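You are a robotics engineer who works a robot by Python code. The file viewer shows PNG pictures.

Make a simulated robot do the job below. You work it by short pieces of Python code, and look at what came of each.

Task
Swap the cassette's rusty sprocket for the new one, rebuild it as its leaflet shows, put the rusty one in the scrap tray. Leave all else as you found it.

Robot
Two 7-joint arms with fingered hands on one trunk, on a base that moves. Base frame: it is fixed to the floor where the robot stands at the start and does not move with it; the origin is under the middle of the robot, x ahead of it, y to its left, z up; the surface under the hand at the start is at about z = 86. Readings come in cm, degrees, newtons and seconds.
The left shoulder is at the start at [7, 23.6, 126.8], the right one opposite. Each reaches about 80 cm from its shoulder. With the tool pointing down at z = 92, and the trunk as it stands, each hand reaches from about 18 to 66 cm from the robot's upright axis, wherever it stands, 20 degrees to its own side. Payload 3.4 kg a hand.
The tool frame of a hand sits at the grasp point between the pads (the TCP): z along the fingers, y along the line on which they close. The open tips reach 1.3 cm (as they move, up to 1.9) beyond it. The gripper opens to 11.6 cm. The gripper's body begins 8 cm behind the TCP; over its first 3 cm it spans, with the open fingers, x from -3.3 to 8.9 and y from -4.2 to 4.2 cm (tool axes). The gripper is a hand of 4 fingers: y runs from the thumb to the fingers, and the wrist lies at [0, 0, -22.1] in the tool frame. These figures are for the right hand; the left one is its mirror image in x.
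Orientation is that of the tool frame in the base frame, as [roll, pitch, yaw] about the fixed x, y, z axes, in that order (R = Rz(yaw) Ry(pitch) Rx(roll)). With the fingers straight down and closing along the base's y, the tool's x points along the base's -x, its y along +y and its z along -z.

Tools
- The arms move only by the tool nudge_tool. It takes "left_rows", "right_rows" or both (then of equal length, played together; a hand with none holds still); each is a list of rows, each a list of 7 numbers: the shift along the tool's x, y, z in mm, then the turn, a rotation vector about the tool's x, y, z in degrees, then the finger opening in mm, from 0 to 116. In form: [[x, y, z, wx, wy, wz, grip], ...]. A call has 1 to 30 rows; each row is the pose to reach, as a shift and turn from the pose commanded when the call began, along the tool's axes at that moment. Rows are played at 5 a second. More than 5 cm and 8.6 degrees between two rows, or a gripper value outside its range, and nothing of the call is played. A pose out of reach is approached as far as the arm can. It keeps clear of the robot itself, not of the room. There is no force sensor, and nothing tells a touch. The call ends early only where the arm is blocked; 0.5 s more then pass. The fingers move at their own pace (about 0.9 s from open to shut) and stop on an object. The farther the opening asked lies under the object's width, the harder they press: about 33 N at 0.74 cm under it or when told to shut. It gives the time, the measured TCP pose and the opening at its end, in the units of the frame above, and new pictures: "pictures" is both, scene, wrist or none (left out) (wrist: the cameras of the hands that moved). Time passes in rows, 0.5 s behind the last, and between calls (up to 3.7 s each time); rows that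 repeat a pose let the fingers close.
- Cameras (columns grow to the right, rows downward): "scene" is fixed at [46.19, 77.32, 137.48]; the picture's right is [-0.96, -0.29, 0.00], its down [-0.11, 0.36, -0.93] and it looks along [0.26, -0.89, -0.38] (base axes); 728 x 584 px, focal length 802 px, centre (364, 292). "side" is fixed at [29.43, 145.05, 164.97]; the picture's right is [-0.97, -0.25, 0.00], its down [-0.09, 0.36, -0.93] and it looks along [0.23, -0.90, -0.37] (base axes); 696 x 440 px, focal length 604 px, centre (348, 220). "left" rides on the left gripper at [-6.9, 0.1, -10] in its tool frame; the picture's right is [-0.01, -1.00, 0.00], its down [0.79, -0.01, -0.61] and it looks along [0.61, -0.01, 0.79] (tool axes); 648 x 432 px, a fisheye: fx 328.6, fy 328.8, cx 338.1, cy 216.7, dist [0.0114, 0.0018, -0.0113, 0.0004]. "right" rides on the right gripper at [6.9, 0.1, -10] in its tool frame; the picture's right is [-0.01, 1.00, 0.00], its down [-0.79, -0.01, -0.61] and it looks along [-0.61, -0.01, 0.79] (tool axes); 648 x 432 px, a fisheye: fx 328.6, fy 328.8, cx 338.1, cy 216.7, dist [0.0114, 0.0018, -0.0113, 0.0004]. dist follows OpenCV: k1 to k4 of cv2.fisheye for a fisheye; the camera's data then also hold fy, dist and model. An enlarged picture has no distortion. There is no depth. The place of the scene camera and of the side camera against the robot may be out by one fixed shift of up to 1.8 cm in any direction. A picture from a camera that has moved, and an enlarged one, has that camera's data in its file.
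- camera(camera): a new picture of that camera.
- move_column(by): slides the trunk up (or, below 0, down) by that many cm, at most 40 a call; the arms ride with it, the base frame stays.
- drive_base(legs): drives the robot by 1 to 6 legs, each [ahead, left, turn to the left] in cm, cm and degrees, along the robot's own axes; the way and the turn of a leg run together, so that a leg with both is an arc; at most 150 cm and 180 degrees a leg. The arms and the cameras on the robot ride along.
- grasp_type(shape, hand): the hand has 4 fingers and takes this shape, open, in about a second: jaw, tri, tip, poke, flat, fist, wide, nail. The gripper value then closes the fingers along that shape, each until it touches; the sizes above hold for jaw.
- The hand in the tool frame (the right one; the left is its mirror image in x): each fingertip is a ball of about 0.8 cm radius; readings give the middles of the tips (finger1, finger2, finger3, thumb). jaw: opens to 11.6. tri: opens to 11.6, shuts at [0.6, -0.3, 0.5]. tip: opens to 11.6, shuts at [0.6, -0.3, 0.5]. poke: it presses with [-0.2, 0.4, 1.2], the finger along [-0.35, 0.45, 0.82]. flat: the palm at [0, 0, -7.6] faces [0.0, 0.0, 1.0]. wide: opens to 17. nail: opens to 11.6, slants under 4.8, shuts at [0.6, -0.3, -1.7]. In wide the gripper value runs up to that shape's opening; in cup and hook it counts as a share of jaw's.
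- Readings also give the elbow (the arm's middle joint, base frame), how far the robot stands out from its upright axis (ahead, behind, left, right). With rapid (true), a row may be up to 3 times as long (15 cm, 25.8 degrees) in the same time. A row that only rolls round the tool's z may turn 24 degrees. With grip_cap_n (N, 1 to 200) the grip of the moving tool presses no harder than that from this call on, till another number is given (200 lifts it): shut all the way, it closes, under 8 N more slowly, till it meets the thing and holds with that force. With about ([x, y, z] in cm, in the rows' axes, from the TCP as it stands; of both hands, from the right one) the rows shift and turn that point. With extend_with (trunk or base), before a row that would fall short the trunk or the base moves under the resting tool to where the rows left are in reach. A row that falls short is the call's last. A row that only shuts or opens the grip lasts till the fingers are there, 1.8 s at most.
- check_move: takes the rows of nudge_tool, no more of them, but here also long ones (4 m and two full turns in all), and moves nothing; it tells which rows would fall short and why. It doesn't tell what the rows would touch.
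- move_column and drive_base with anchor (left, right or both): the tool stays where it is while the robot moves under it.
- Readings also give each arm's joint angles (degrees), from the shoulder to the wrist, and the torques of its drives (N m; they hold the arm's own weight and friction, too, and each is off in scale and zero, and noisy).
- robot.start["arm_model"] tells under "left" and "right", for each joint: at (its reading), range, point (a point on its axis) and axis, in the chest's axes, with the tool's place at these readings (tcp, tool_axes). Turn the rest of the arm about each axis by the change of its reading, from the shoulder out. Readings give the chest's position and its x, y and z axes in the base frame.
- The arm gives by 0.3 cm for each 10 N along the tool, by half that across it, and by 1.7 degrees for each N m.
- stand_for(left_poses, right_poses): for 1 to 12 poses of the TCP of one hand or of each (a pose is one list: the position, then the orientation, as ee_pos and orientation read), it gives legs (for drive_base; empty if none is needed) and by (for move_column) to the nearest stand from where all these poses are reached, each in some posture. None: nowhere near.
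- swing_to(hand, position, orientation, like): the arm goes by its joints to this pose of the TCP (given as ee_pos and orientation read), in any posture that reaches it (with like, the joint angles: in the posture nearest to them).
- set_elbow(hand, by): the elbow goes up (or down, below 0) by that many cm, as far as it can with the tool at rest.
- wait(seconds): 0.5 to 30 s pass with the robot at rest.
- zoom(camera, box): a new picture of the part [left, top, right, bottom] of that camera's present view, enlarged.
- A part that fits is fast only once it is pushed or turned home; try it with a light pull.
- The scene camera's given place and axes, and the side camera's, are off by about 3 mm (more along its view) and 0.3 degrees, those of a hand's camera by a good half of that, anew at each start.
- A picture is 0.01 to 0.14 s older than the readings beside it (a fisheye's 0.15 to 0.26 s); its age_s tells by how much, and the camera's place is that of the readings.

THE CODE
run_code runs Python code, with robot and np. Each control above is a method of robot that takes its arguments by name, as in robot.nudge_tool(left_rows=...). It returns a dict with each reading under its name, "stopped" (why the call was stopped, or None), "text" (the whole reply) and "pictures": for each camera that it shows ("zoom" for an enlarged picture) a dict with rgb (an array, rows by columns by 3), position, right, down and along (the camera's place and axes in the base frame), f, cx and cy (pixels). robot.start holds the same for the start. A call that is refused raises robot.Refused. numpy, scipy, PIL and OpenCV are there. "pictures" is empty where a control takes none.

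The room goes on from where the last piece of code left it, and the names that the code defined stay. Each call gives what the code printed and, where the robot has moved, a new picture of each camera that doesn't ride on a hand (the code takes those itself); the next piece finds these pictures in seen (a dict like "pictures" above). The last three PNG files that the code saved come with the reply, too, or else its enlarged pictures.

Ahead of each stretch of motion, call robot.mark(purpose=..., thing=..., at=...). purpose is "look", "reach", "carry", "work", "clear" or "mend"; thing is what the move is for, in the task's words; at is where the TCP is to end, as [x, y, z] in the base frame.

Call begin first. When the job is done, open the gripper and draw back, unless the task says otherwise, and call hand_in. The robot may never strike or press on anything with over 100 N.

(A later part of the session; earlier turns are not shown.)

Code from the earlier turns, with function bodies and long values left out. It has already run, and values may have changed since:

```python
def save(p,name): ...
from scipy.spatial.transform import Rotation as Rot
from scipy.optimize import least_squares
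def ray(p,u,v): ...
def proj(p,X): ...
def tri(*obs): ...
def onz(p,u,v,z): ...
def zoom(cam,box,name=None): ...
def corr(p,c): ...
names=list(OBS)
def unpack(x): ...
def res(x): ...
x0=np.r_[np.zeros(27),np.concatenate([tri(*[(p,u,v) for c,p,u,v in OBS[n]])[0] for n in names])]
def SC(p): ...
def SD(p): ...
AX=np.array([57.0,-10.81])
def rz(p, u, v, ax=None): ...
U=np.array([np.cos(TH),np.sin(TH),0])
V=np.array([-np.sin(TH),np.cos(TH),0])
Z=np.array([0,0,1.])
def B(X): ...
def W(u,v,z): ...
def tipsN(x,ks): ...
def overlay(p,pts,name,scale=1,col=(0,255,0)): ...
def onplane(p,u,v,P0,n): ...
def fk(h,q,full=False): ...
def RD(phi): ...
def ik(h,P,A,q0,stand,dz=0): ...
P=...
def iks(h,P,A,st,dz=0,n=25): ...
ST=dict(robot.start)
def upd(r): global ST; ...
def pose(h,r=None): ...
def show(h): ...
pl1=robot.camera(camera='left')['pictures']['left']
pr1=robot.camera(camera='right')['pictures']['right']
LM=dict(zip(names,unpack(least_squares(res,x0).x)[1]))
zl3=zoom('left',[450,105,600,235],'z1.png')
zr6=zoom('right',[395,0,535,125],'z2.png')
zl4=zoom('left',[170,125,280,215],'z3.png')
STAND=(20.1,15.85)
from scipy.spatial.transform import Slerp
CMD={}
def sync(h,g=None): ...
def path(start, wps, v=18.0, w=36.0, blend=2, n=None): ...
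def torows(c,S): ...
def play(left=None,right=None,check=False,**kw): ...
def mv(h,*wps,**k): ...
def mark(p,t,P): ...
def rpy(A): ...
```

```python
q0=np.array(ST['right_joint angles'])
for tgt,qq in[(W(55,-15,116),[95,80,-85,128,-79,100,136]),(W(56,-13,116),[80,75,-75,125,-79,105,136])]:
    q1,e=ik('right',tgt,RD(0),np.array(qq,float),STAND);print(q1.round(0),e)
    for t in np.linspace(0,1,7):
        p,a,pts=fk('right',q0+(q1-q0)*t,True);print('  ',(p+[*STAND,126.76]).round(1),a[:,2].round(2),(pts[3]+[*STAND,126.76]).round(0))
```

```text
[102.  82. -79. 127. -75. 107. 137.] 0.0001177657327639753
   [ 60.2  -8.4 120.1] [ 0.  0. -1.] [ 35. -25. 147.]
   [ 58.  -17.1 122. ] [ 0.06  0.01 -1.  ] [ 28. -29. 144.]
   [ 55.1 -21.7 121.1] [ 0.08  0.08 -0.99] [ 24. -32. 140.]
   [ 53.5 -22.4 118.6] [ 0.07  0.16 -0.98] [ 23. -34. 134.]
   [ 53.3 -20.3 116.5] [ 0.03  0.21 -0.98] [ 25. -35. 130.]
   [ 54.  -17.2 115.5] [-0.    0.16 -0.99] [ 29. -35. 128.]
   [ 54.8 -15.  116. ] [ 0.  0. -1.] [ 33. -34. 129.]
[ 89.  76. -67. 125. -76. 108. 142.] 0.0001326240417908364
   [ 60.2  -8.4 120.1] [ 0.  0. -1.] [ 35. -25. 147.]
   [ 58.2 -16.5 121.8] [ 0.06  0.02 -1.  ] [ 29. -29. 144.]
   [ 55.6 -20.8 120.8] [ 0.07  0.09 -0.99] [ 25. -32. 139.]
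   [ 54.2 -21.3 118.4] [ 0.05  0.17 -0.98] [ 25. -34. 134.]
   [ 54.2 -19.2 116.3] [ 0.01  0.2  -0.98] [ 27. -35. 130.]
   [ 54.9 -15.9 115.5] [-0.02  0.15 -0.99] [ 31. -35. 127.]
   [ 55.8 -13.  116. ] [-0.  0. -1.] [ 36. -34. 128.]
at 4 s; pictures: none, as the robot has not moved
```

```python
tgt=W(55,-15,114);q1,e=ik('right',tgt,RD(0),np.array([105,80,-88,128,-79,100,136.]),STAND)
mark('reach','lockring',tgt)
r=upd(robot.swing_to(hand='right',position=[float(x) for x in tgt],orientation=rpy(RD(0)),like=[float(x) for x in q1]));CMD['right']=[tgt,RD(0),116.];show('right')
HUB=np.r_[AX,0]
def at(h,P,A,off): return P-A@np.array(off)
pre=at('left',HUB+106.0*Z,RD(0),[-0.6,-0.3,0.5])
S=mv('left',(pre+3*Z,RD(0),45),(pre,None,40))
print(play(left=S,check=True))
```

```text
right t 7.0 bench [ 55.1   -15.195 113.92 ] rot vs down [-0.   -0.2  -0.05] grip 11.61 jaw q [64.9, 83.3, -49.2, 130.2, -82.0, 103.7, 137.0] elbow [ 33. -35. 129.]
   tips [[1.91, 6.56, 0.42], [-1.86, 6.65, 0.49], [-1.88, -6.62, 0.51], [1.88, -6.63, 0.5]] tq [6.85, 3.04, 5.86, -0.66, 0.11, 0.15, -0.01]
every row is in reach
left fingertips at the last pose, as now bent (base frame): [[60.0, -4.4, 106.1], [56.3, -3.4, 106.1], [52.8, -16.1, 106.1], [56.4, -17.2, 106.1]]
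at 7 s; pictures: scene, side
```

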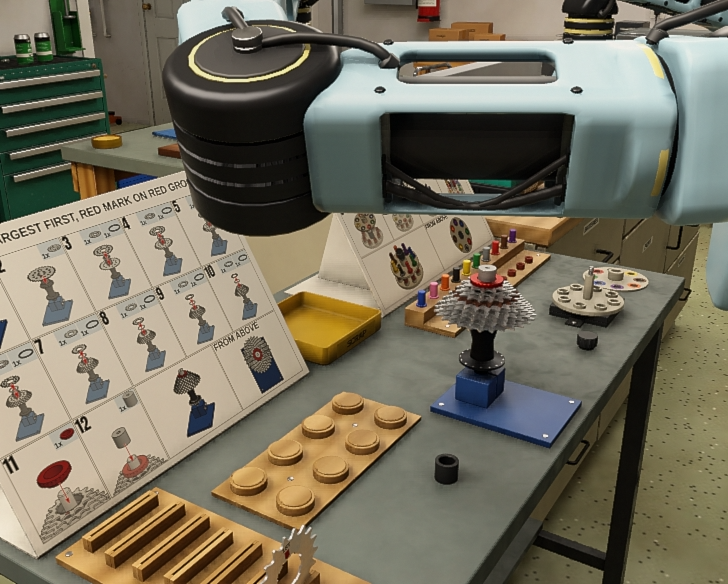

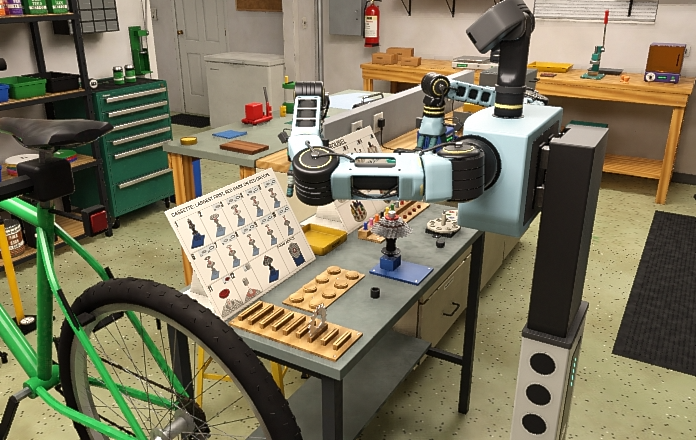

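```python
show('left');print(ST['chest position'],ST['trunk travel left (down, up)'])
if np.linalg.norm(pose('left')[0]-CMD['left'][0])>0.4: sync('left')
S=mv('left',(pre+3*Z,RD(0),45),(pre,None,40))
mark('reach','end cap',pre)
r=play(left=S)
pl2=robot.camera(camera='left')['pictures']['left']; save(pl2,'z1.png')
s=zoom('scene',[430,200,560,320],'z2.png')
```

```text
left t 7.0 bench [ 68.307  29.221 116.72 ] rot vs down [-0.    0.1   0.05] grip 11.61 tri q [85.4, 33.3, -67.0, 94.2, -92.5, 110.6, -30.3] elbow [ 51.  52. 128.]
   tips [[-1.99, 6.56, 0.47], [1.96, 6.66, 0.5], [1.95, -6.55, 0.47], [-1.85, -6.53, 0.56]] tq [12.62, 0.41, 5.53, -1.28, -0.13, -0.14, -0.06]
[23.62, 9.83, 129.03] [-77.5, 16.5]
left t 10.3 bench [ 57.116   5.202 106.5  ] rot vs down [-0.    0.1   0.05] grip 3.96 tri q [79.6, -2.8, -81.0, 88.3, -100.9, 98.9, -0.6] elbow [ 54.  35. 125.]
   tips [[-1.94, 2.82, 0.5], [1.85, 2.8, 0.49], [1.85, -2.81, 0.54], [-1.87, -2.8, 0.43]] tq [10.77, -0.77, 5.92, -0.09, -0.11, -0.12, 0.0]
   err(bench) [-0.095  0.036 -0.   ] [0.03 0.1  0.05]
at 10 s; pictures: scene, side, z1.png, z2.png
```

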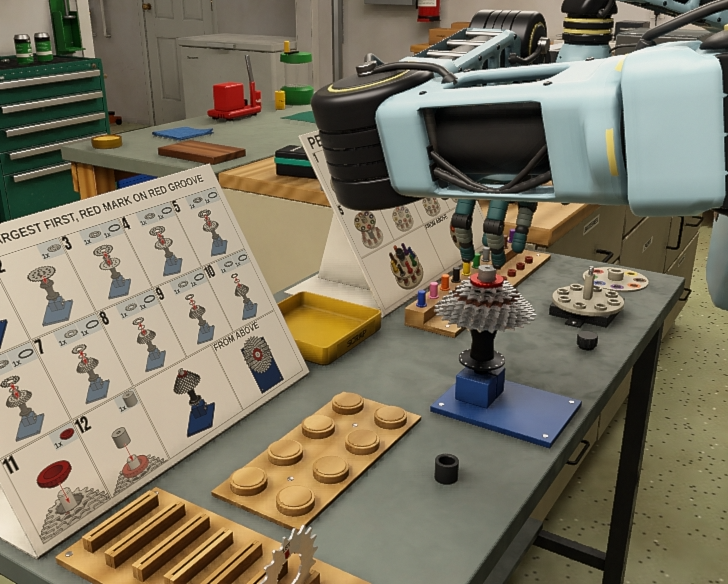

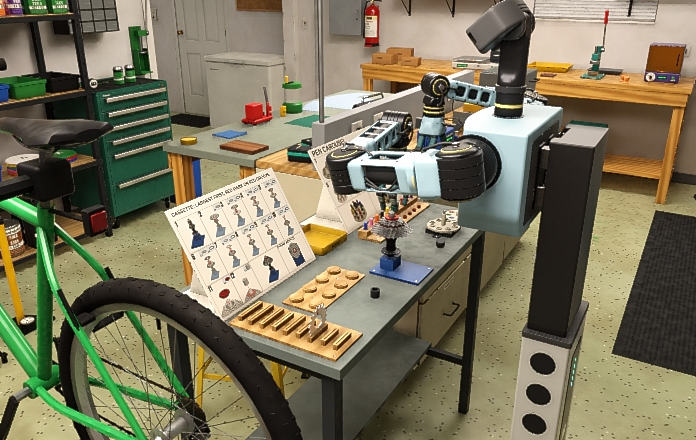

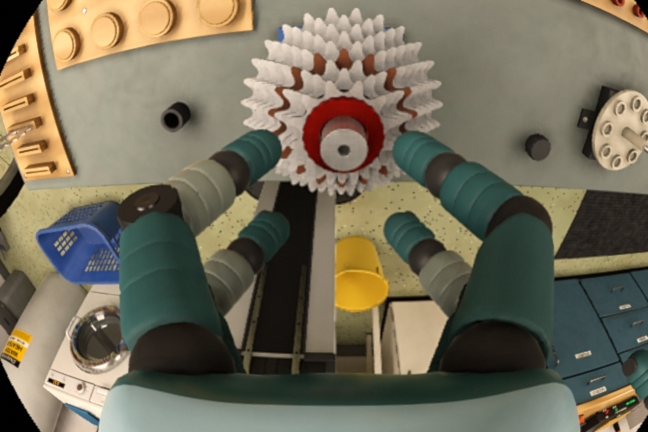

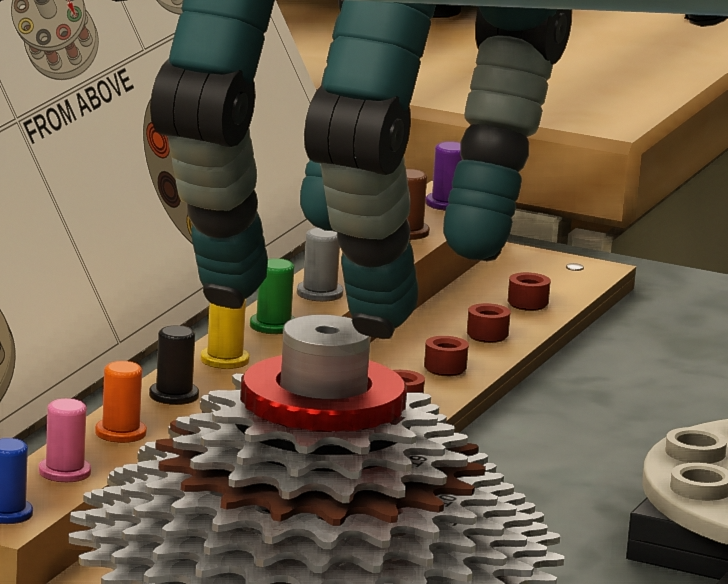

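```python
p2=pre-1.2*Z
r=play(left=mv('left',(p2,None,26)))
pl2=robot.camera(camera='left')['pictures']['left']; save(pl2,'z1.png')
s=zoom('scene',[440,215,540,305],'z2.png')
```

```text
left t 11.3 bench [ 56.978   5.288 105.28 ] rot vs down [-0.    0.1   0.05] grip 2.17 tri q [85.1, -1.9, -87.9, 88.5, -95.1, 92.0, 0.2] elbow [ 54.  36. 127.]
   tips [[-1.92, 1.29, 0.17], [1.88, 1.34, 0.19], [1.93, -1.37, 0.27], [-1.86, -1.67, 0.25]] tq [10.48, 0.07, 5.83, -0.46, -0.11, -0.17, 0.02]
   err(bench) [-0.234  0.122 -0.02 ] [0.03 0.1  0.05]
at 11 s; pictures: scene, side, z1.png, z2.png
```

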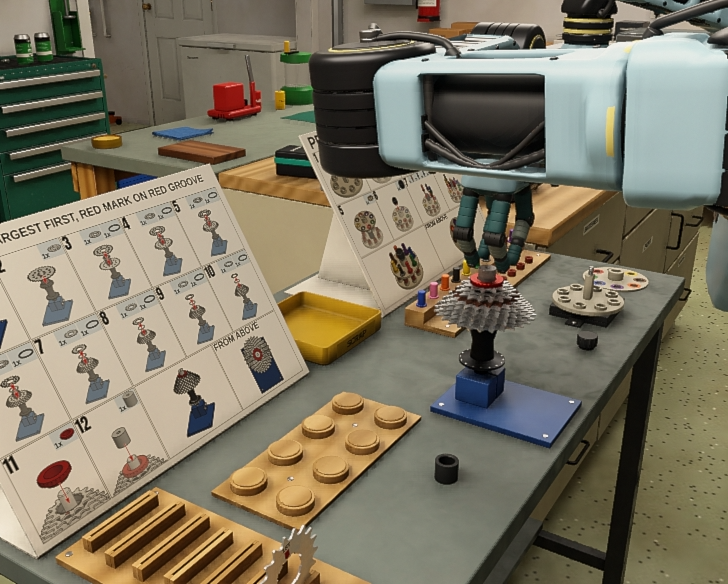

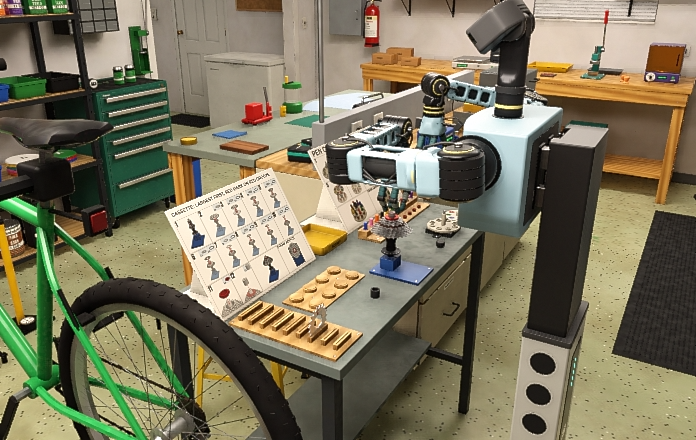

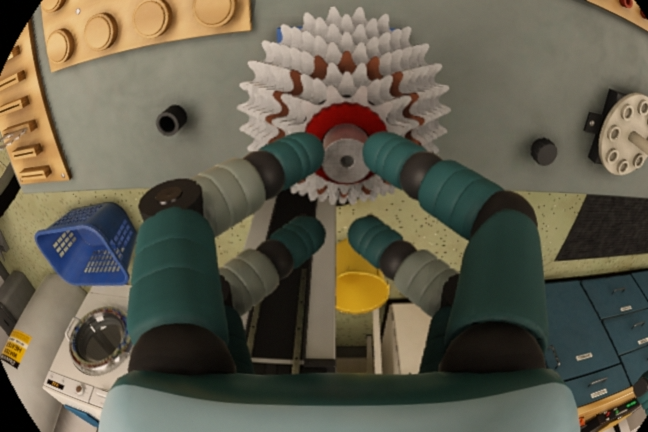

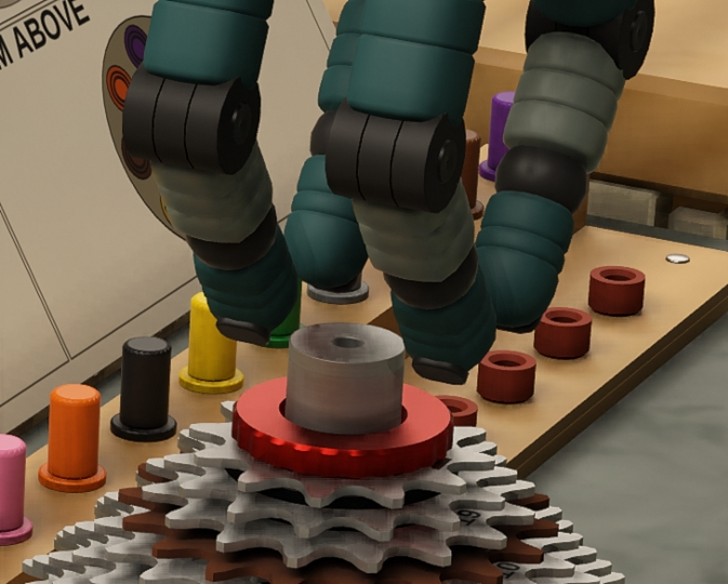

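```python
def tipsW(h):
    P_,A=pose(h);return P_+np.array(ST[h+'_fingertips'])@A.T
def sph(p,C,r=0.8,n=48):
    d=C-p['position'];L=np.linalg.norm(d);d=d/L;a=np.cross(d,[.3,.5,.8]);a/=np.linalg.norm(a);b=np.cross(d,a);t=np.linspace(0,2*np.pi,n,endpoint=False)
    return C-d*r*r/L+r*np.sqrt(1-r*r/L/L)*(np.outer(np.cos(t),a)+np.outer(np.sin(t),b))
def circ(C,r,n=48,A=None):
    t=np.linspace(0,2*np.pi,n,endpoint=False);A=np.eye(3) if A is None else A
    return C+r*(np.outer(np.cos(t),A[:,0])+np.outer(np.sin(t),A[:,1]))
zc=zoom('left',[270,100,420,270])
pts=np.vstack([sph(zc,t) for t in tipsW('left')]+[circ(HUB+103.5*Z,1.03),circ(HUB+102.17*Z,1.95)])
overlay(zc,pts,'z1.png',2)
s=SC(zoom('scene',[440,215,540,305]))
overlay(s,np.vstack([sph(s,t) for t in tipsW('left')]+[circ(HUB+103.5*Z,1.03),circ(HUB+102.17*Z,1.95)]),'z2.png',2)
print(robot.camera(camera='left').keys())
```

```text
dict_keys(['stopped', 'text', 'taken', 'pictures'])
at 11 s; pictures: z1.png, z2.png
```

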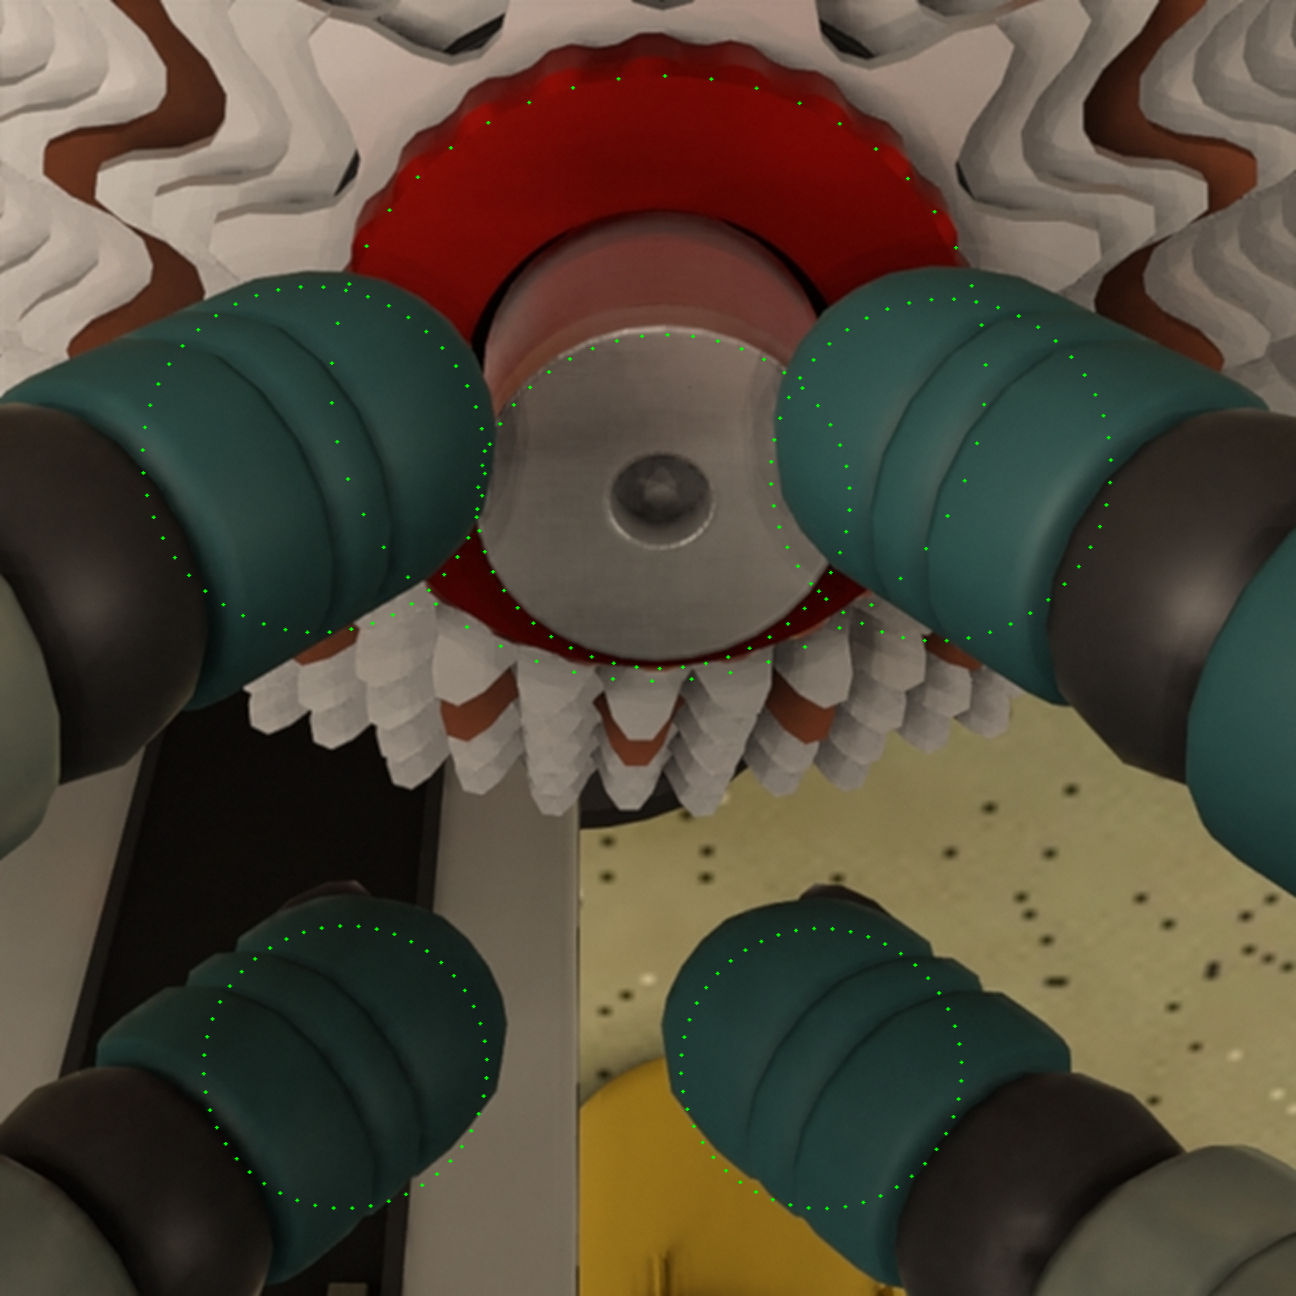

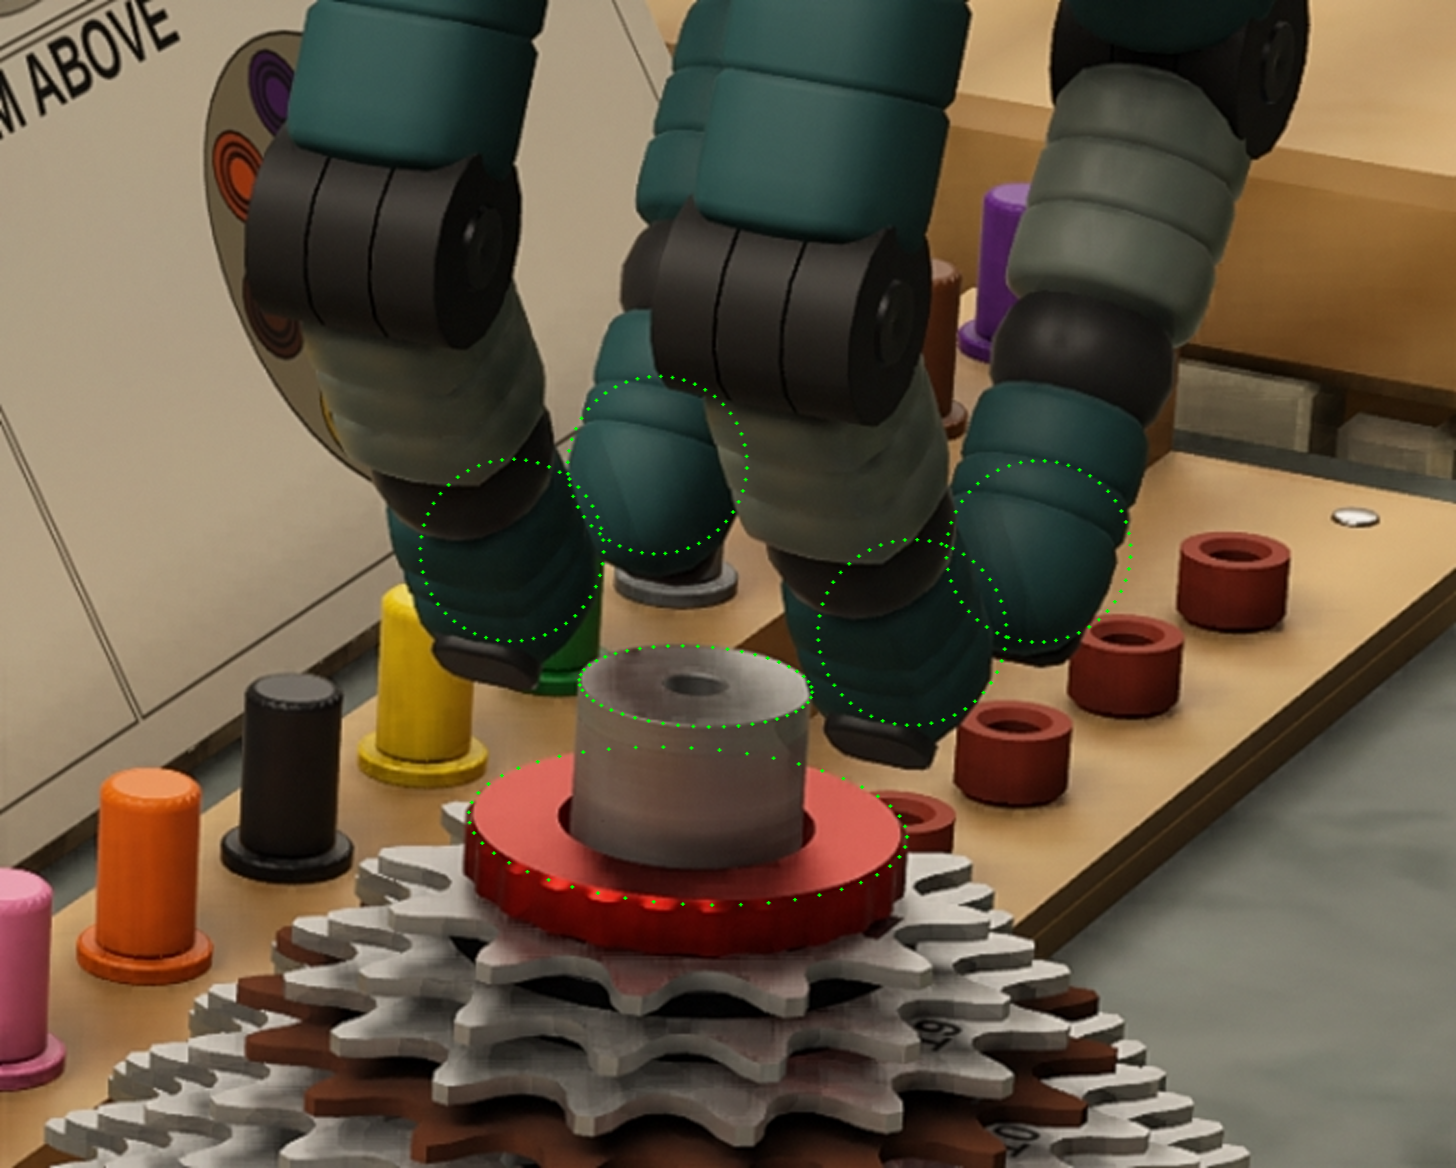

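```python
r=upd(robot.grasp_type(shape='jaw',hand='left'));CMD['left'][2]=116.
g=at('left',HUB+103.3*Z,RD(0),[-1.9,0,0.5])
mark('reach','end cap',g)
r=play(left=mv('left',(g+1.2*Z,RD(0),50),(g,None,32),n=6))
def look(h,box,sbox=[440,225,540,315],extra=[],tips=True,sc=2):
    global zc,zs_
    zc=zoom(h,box);zs_=SC(zoom('scene',sbox))
    for p,nm in((zc,'z1.png'),(zs_,'z2.png')):
        pts=([sph(p,t) for t in tipsW(h)] if tips else [])+list(extra)
        overlay(p,np.vstack(pts) if pts else np.zeros((1,3)),nm,sc)
look('left',[260,90,430,280],extra=[circ(HUB+103.5*Z,1.03)])
```

```text
left t 14.1 bench [ 55.808   5.015 103.86 ] rot vs down [-0.    0.1   0.05] grip 2.58 jaw q [83.8, -2.5, -89.4, 89.9, -96.3, 90.8, 2.3] elbow [ 54.  35. 126.]
   tips [[-1.81, 1.58, 0.23], [1.86, 1.22, 0.1], [1.88, -1.18, 0.09], [-1.92, -1.72, 0.21]] tq [10.44, 0.25, 6.45, -0.86, -0.5, -0.37, -0.04]
   err(bench) [-0.103  0.148  0.06 ] [0.03 0.1  0.05]
at 14 s; pictures: scene, side, z1.png, z2.png
```

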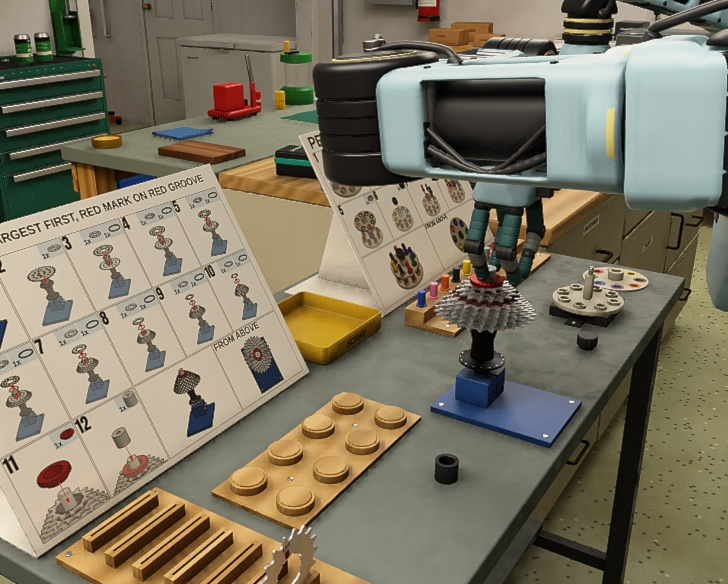

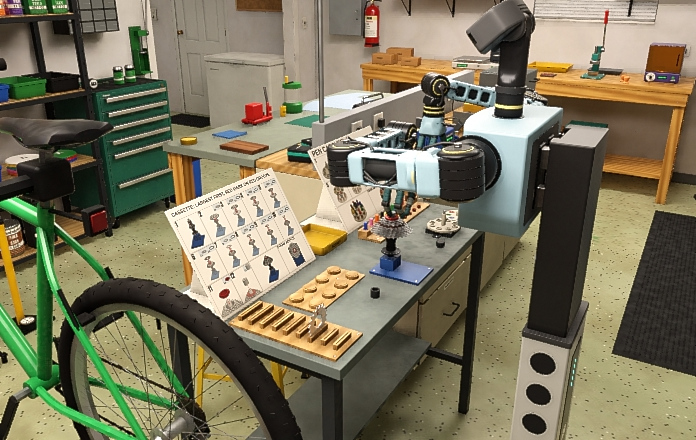

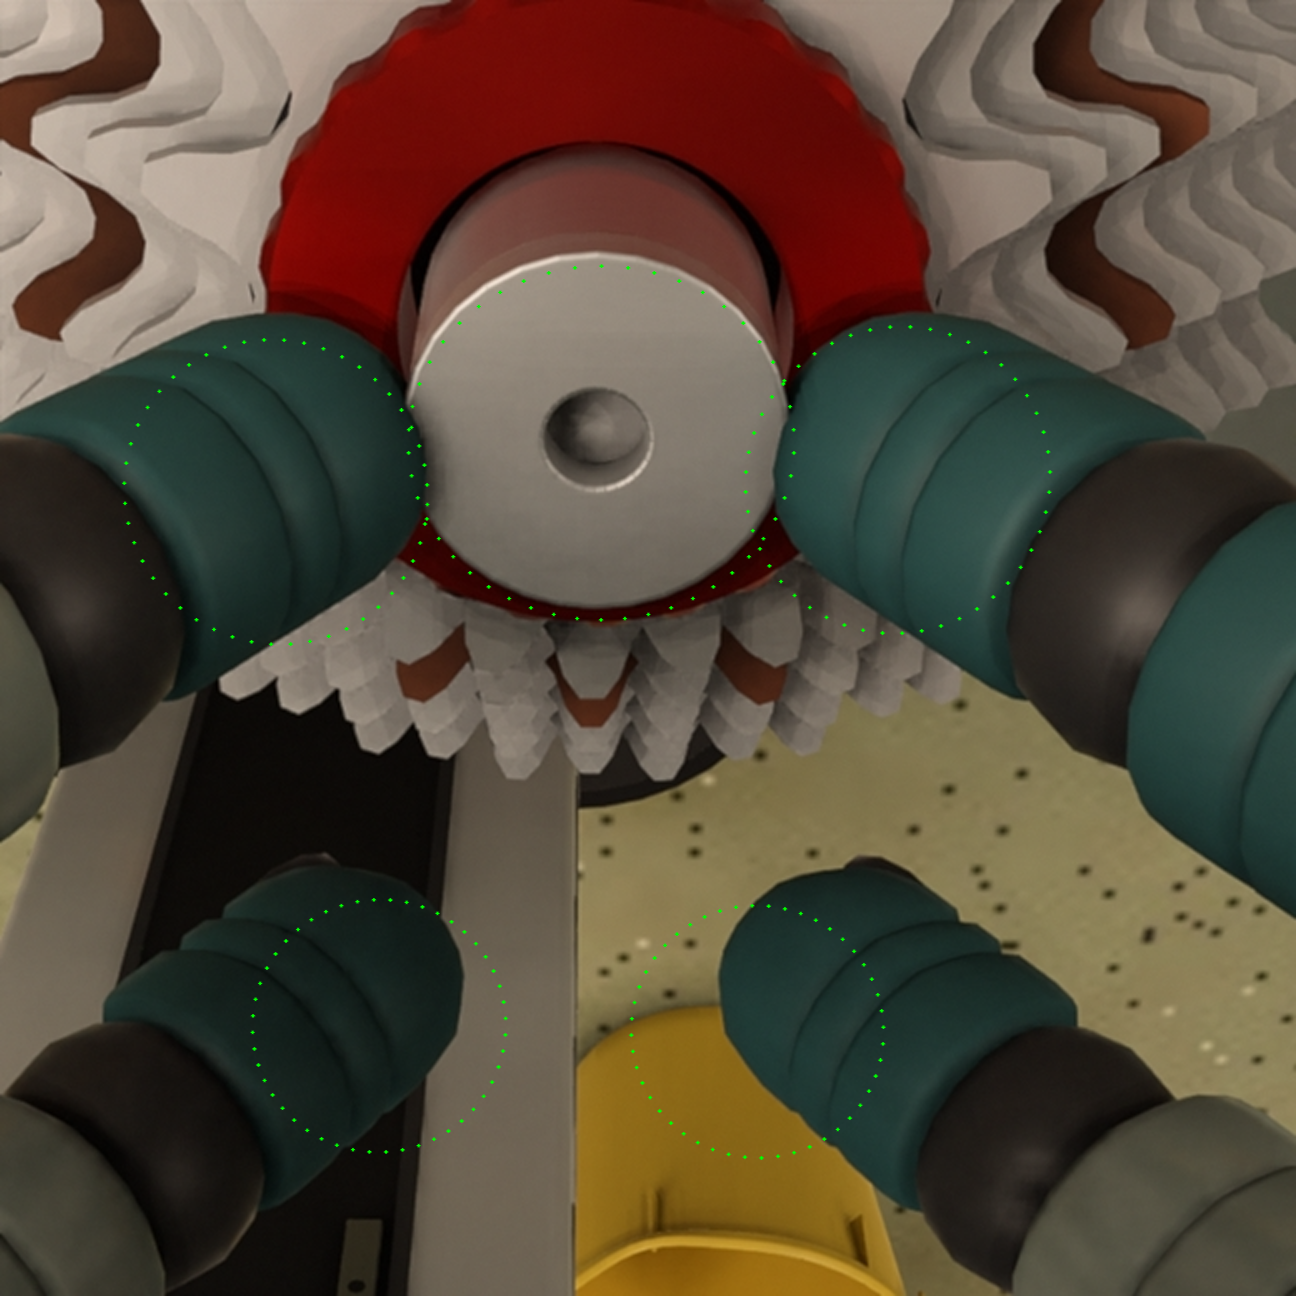

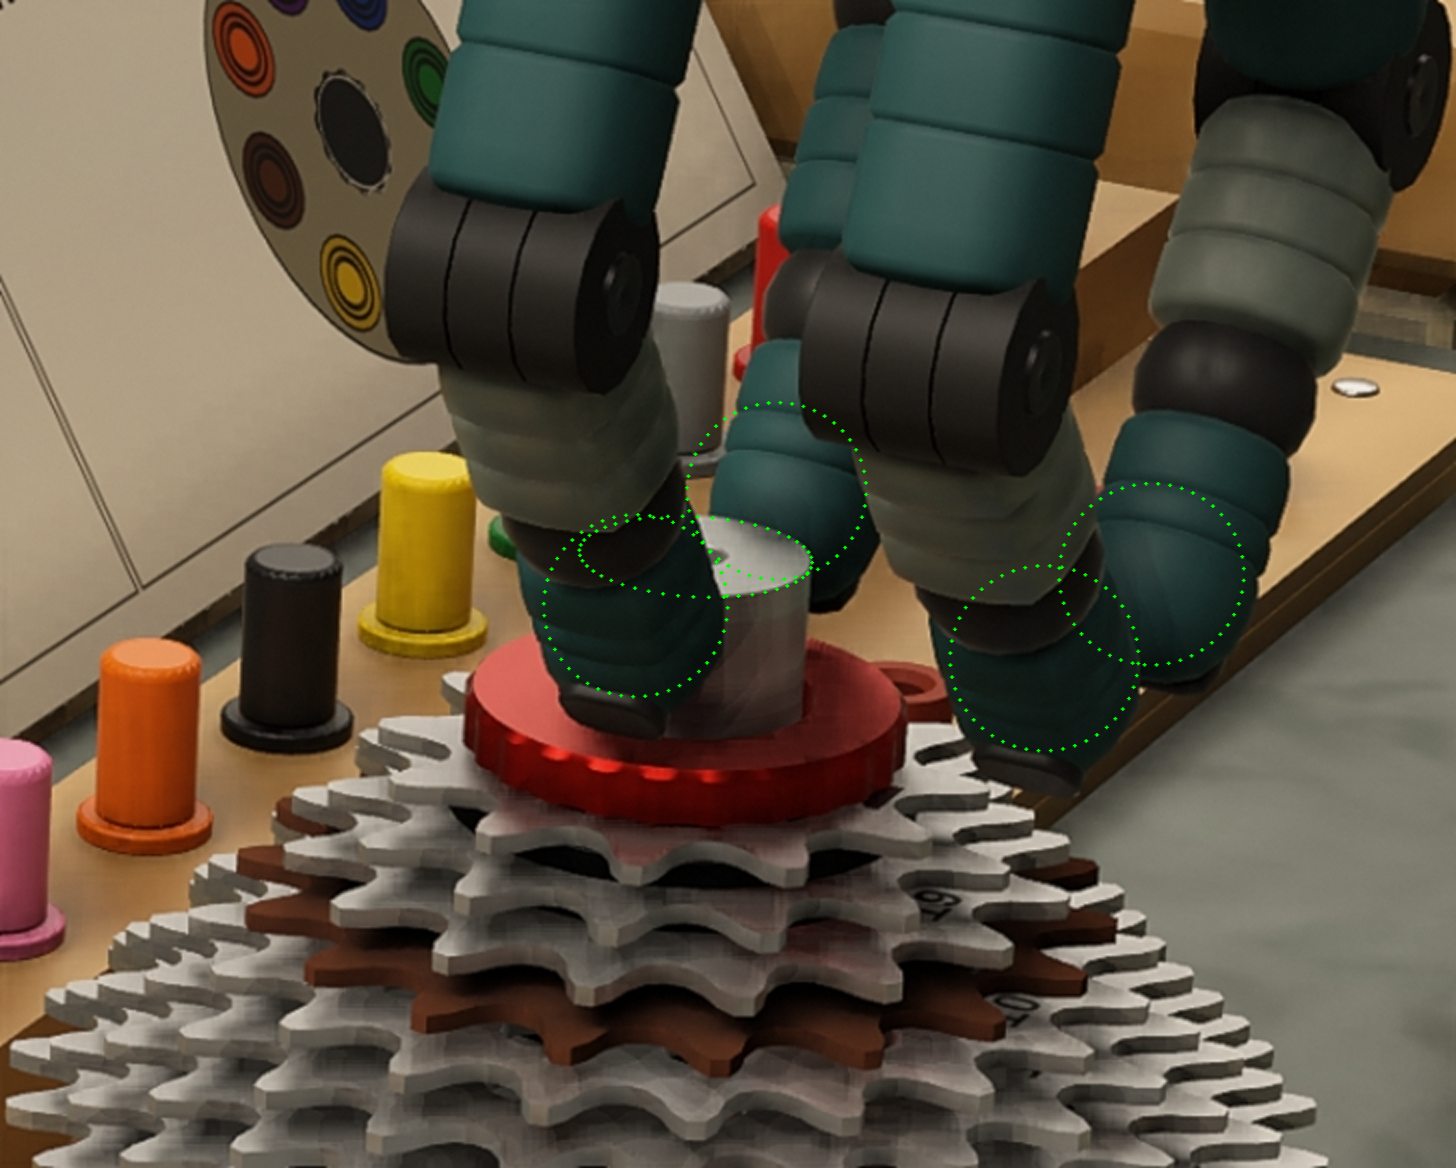

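```python
print(r['text'])
c=robot.camera(camera='left');print(c['text'],c['taken'])
r=upd(robot.wait(seconds=0.5));show('left')
look('left',[260,90,430,280],extra=[circ(HUB+103.5*Z,1.03)])
```

```text
t: 14.1
left_ee_pos: [55.11, -10.13, 103.86]
left_orientation: [-180.0, -0.1, 164.5]
left_grip_width: 2.58
left_shape: jaw
left_fingertips: [[-1.81, 1.58, 0.23], [1.86, 1.22, 0.1], [1.88, -1.18, 0.09], [-1.92, -1.72, 0.21]]
left_joint angles: [83.8, -2.5, -89.4, 89.9, -96.3, 90.8, 2.3]
left_joint torques: [10.44, 0.25, 6.45, -0.86, -0.5, -0.37, -0.04]
left_elbow: [61.43, 19.61, 126.26]
right_ee_pos: [49.04, -29.44, 113.92]
right_orientation: [179.9, 0.0, 164.5]
right_grip_width: 11.61
right_shape: jaw
right_fingertips: [[1.91, 6.56, 0.42], [-1.86, 6.65, 0.49], [-1.88, -6.62, 0.51], [1.88, -6.63, 0.5]]
right_joint angles: [65.1, 82.8, -49.1, 130.0, -81.9, 104.2, 137.2]
right_joint torques: [6.4, 2.91, 5.66, -0.84, 0.13, 0.08, 0.07]
right_elbow: [22.69, -41.98, 128.23]
left joints allow a turn about the tool's z of: [170.0, -170.0]
trunk travel left (down, up): [-79.7, 14.3]
robot x, y, heading: [23.65, 9.96, -15.4]
stands out: [45.5, 26.3, 28.9, 57.5]
chest position: [23.69, 9.8, 128.97]
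chest axes: [[0.964, -0.2658, -0.0022], [0.2658, 0.964, 0.0017], [0.0017, -0.0022, 1.0]]
taken 
left t 14.7 bench [ 55.836   4.991 103.88 ] rot vs down [-0.    0.1   0.05] grip 3.21 jaw q [83.8, -2.5, -89.4, 89.9, -96.3, 90.7, 2.3] elbow [ 54.  35. 126.]
   tips [[-1.9, 2.46, 0.55], [1.91, 2.26, 0.5], [1.94, -2.4, 0.29], [-1.8, -2.49, 0.54]] tq [10.69, 0.45, 5.85, -0.81, -0.17, -0.18, -0.04]
at 15 s; pictures: scene, side, z1.png, z2.png
```

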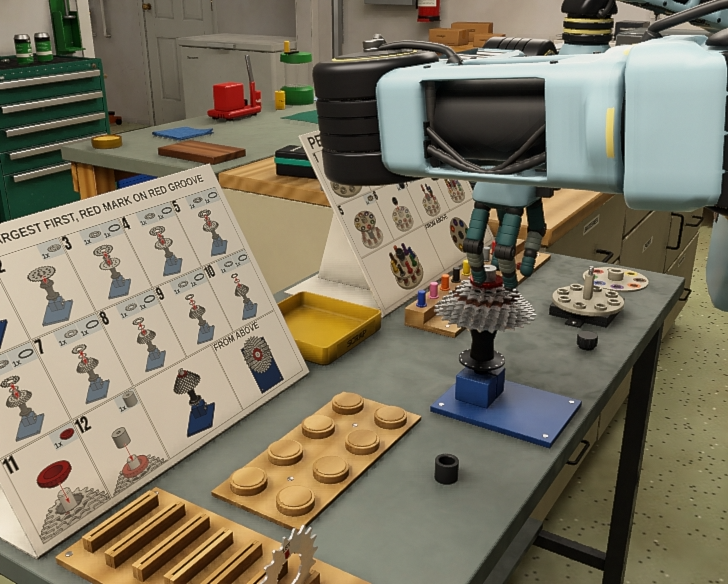

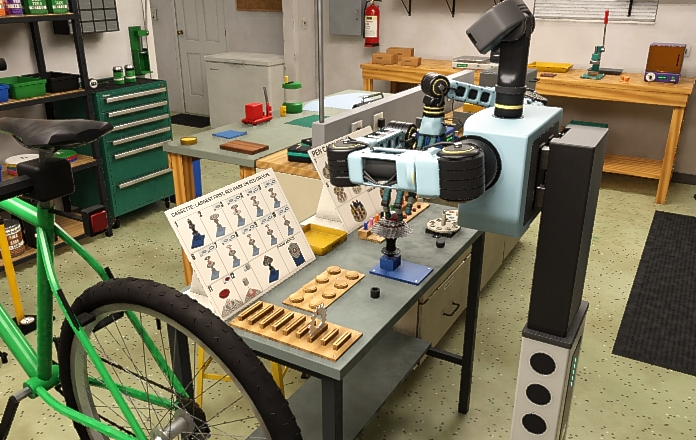

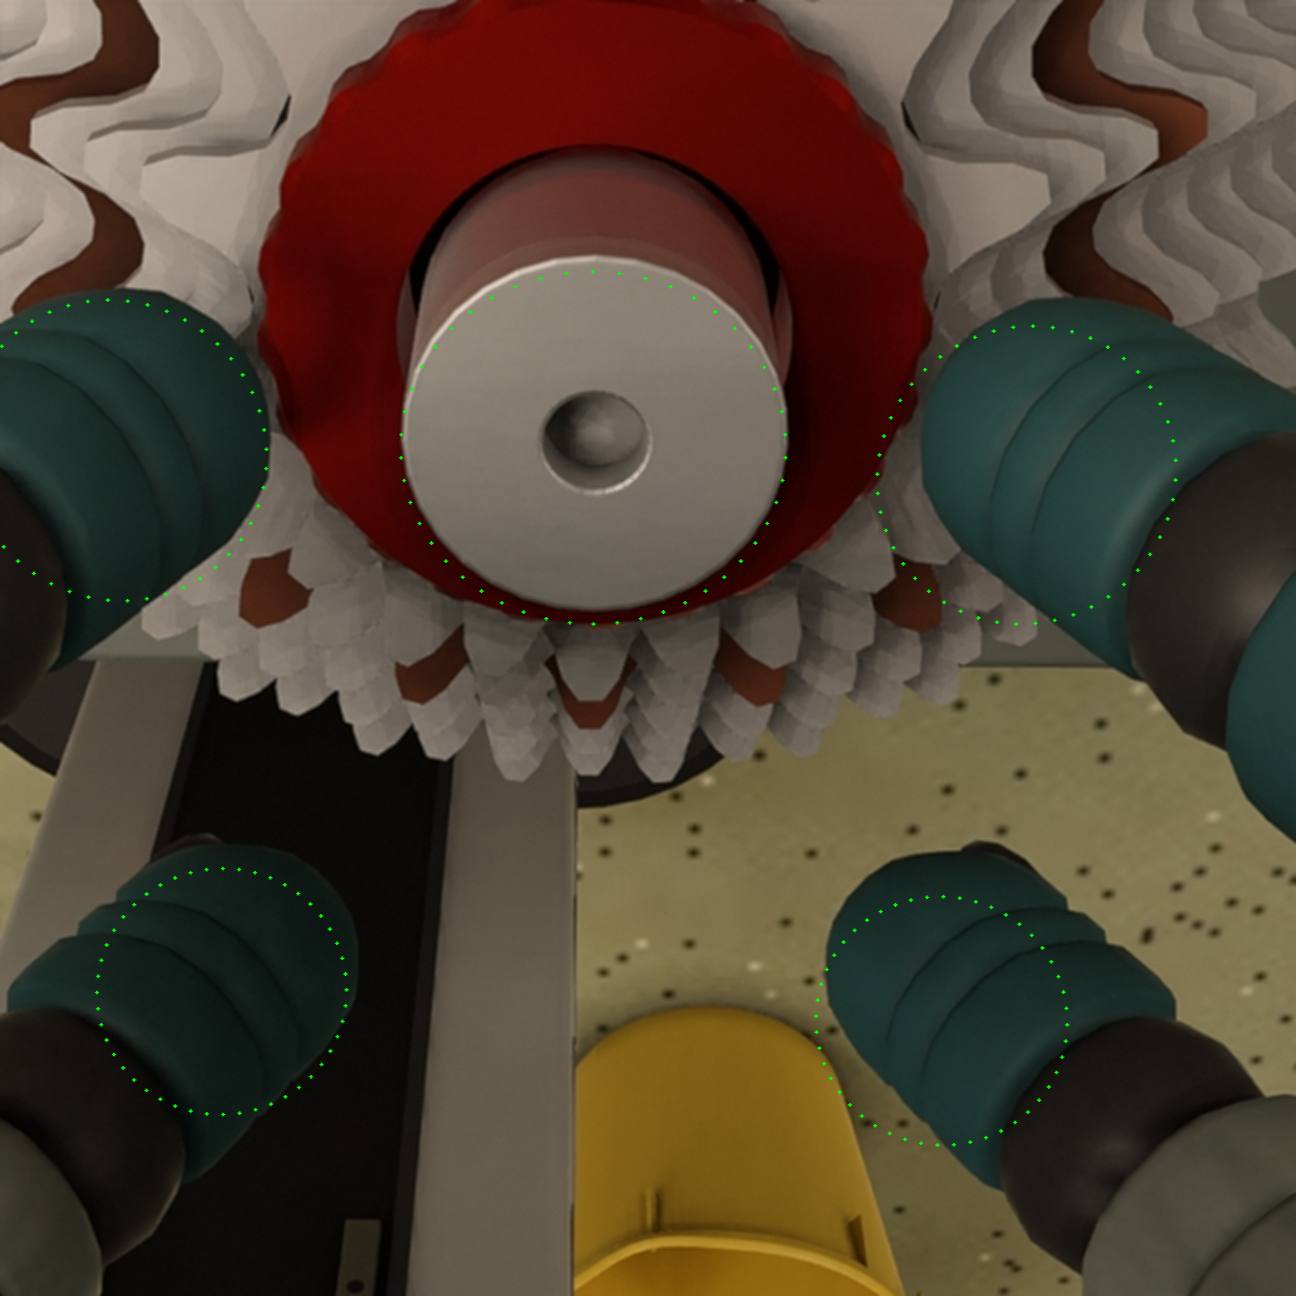

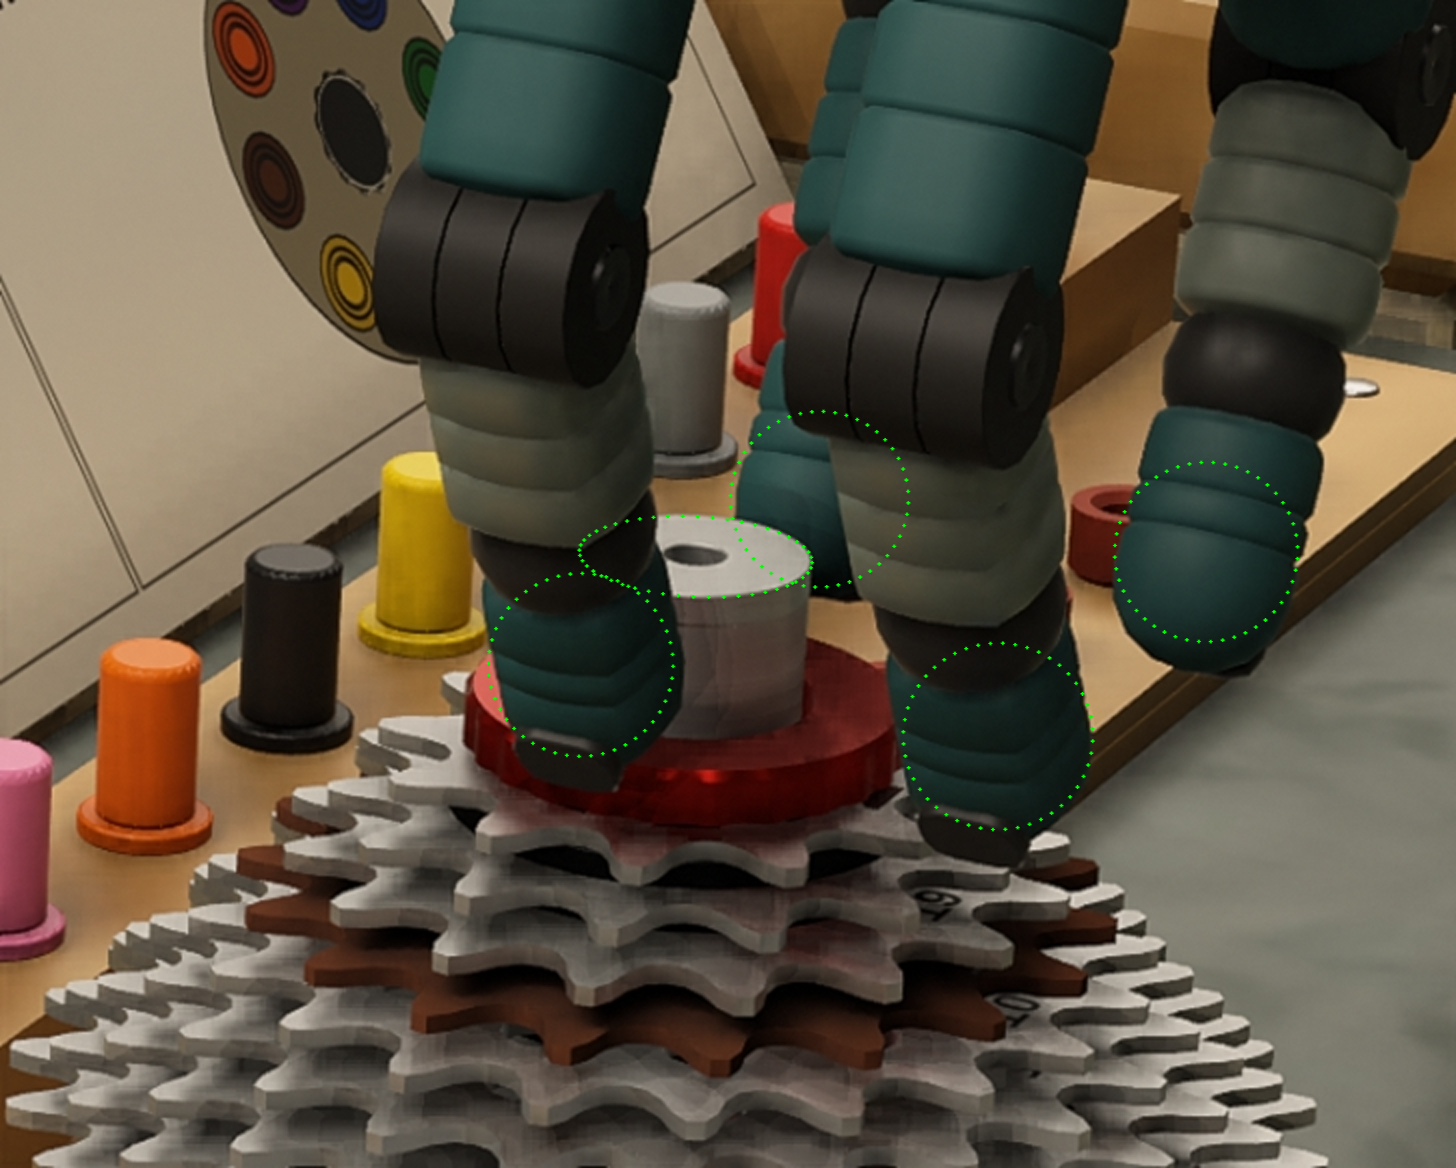

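```python
def hold(h,g,n=1): return [[CMD[h][0].copy(),CMD[h][1].copy(),g] for _ in range(n)]
g2=g-0.12*Z+0.05*U-0.05*V
mark('work','end cap',g2+1.0*Z)
S=[[g2,RD(0),28],[g2,RD(0),24],[g2,RD(0),20],[g2,RD(0),0],[g2,RD(0),0]]
S+=path(S[-1],[(g2+1.0*Z,None,None)],v=1.5)
r=play(left=S,grip_cap_n=25)
look('left',[260,90,430,280],tips=False)
```

```text
left t 17.2 bench [ 55.567   4.875 104.49 ] rot vs down [-0.    0.7   0.05] grip 1.47 jaw q [84.1, -2.7, -88.8, 89.5, -95.3, 91.4, 2.0] elbow [ 54.  36. 126.]
   tips [[-1.95, 0.69, 0.06], [1.88, 0.33, -0.17], [1.89, -0.58, -0.01], [-1.76, -0.81, 0.08]] tq [15.24, 1.51, 8.42, -3.37, -2.49, -0.62, -0.05]
   err(bench) [-0.394  0.059 -0.19 ] [0.19 0.67 0.05]
at 17 s; pictures: scene, side, z1.png, z2.png
```

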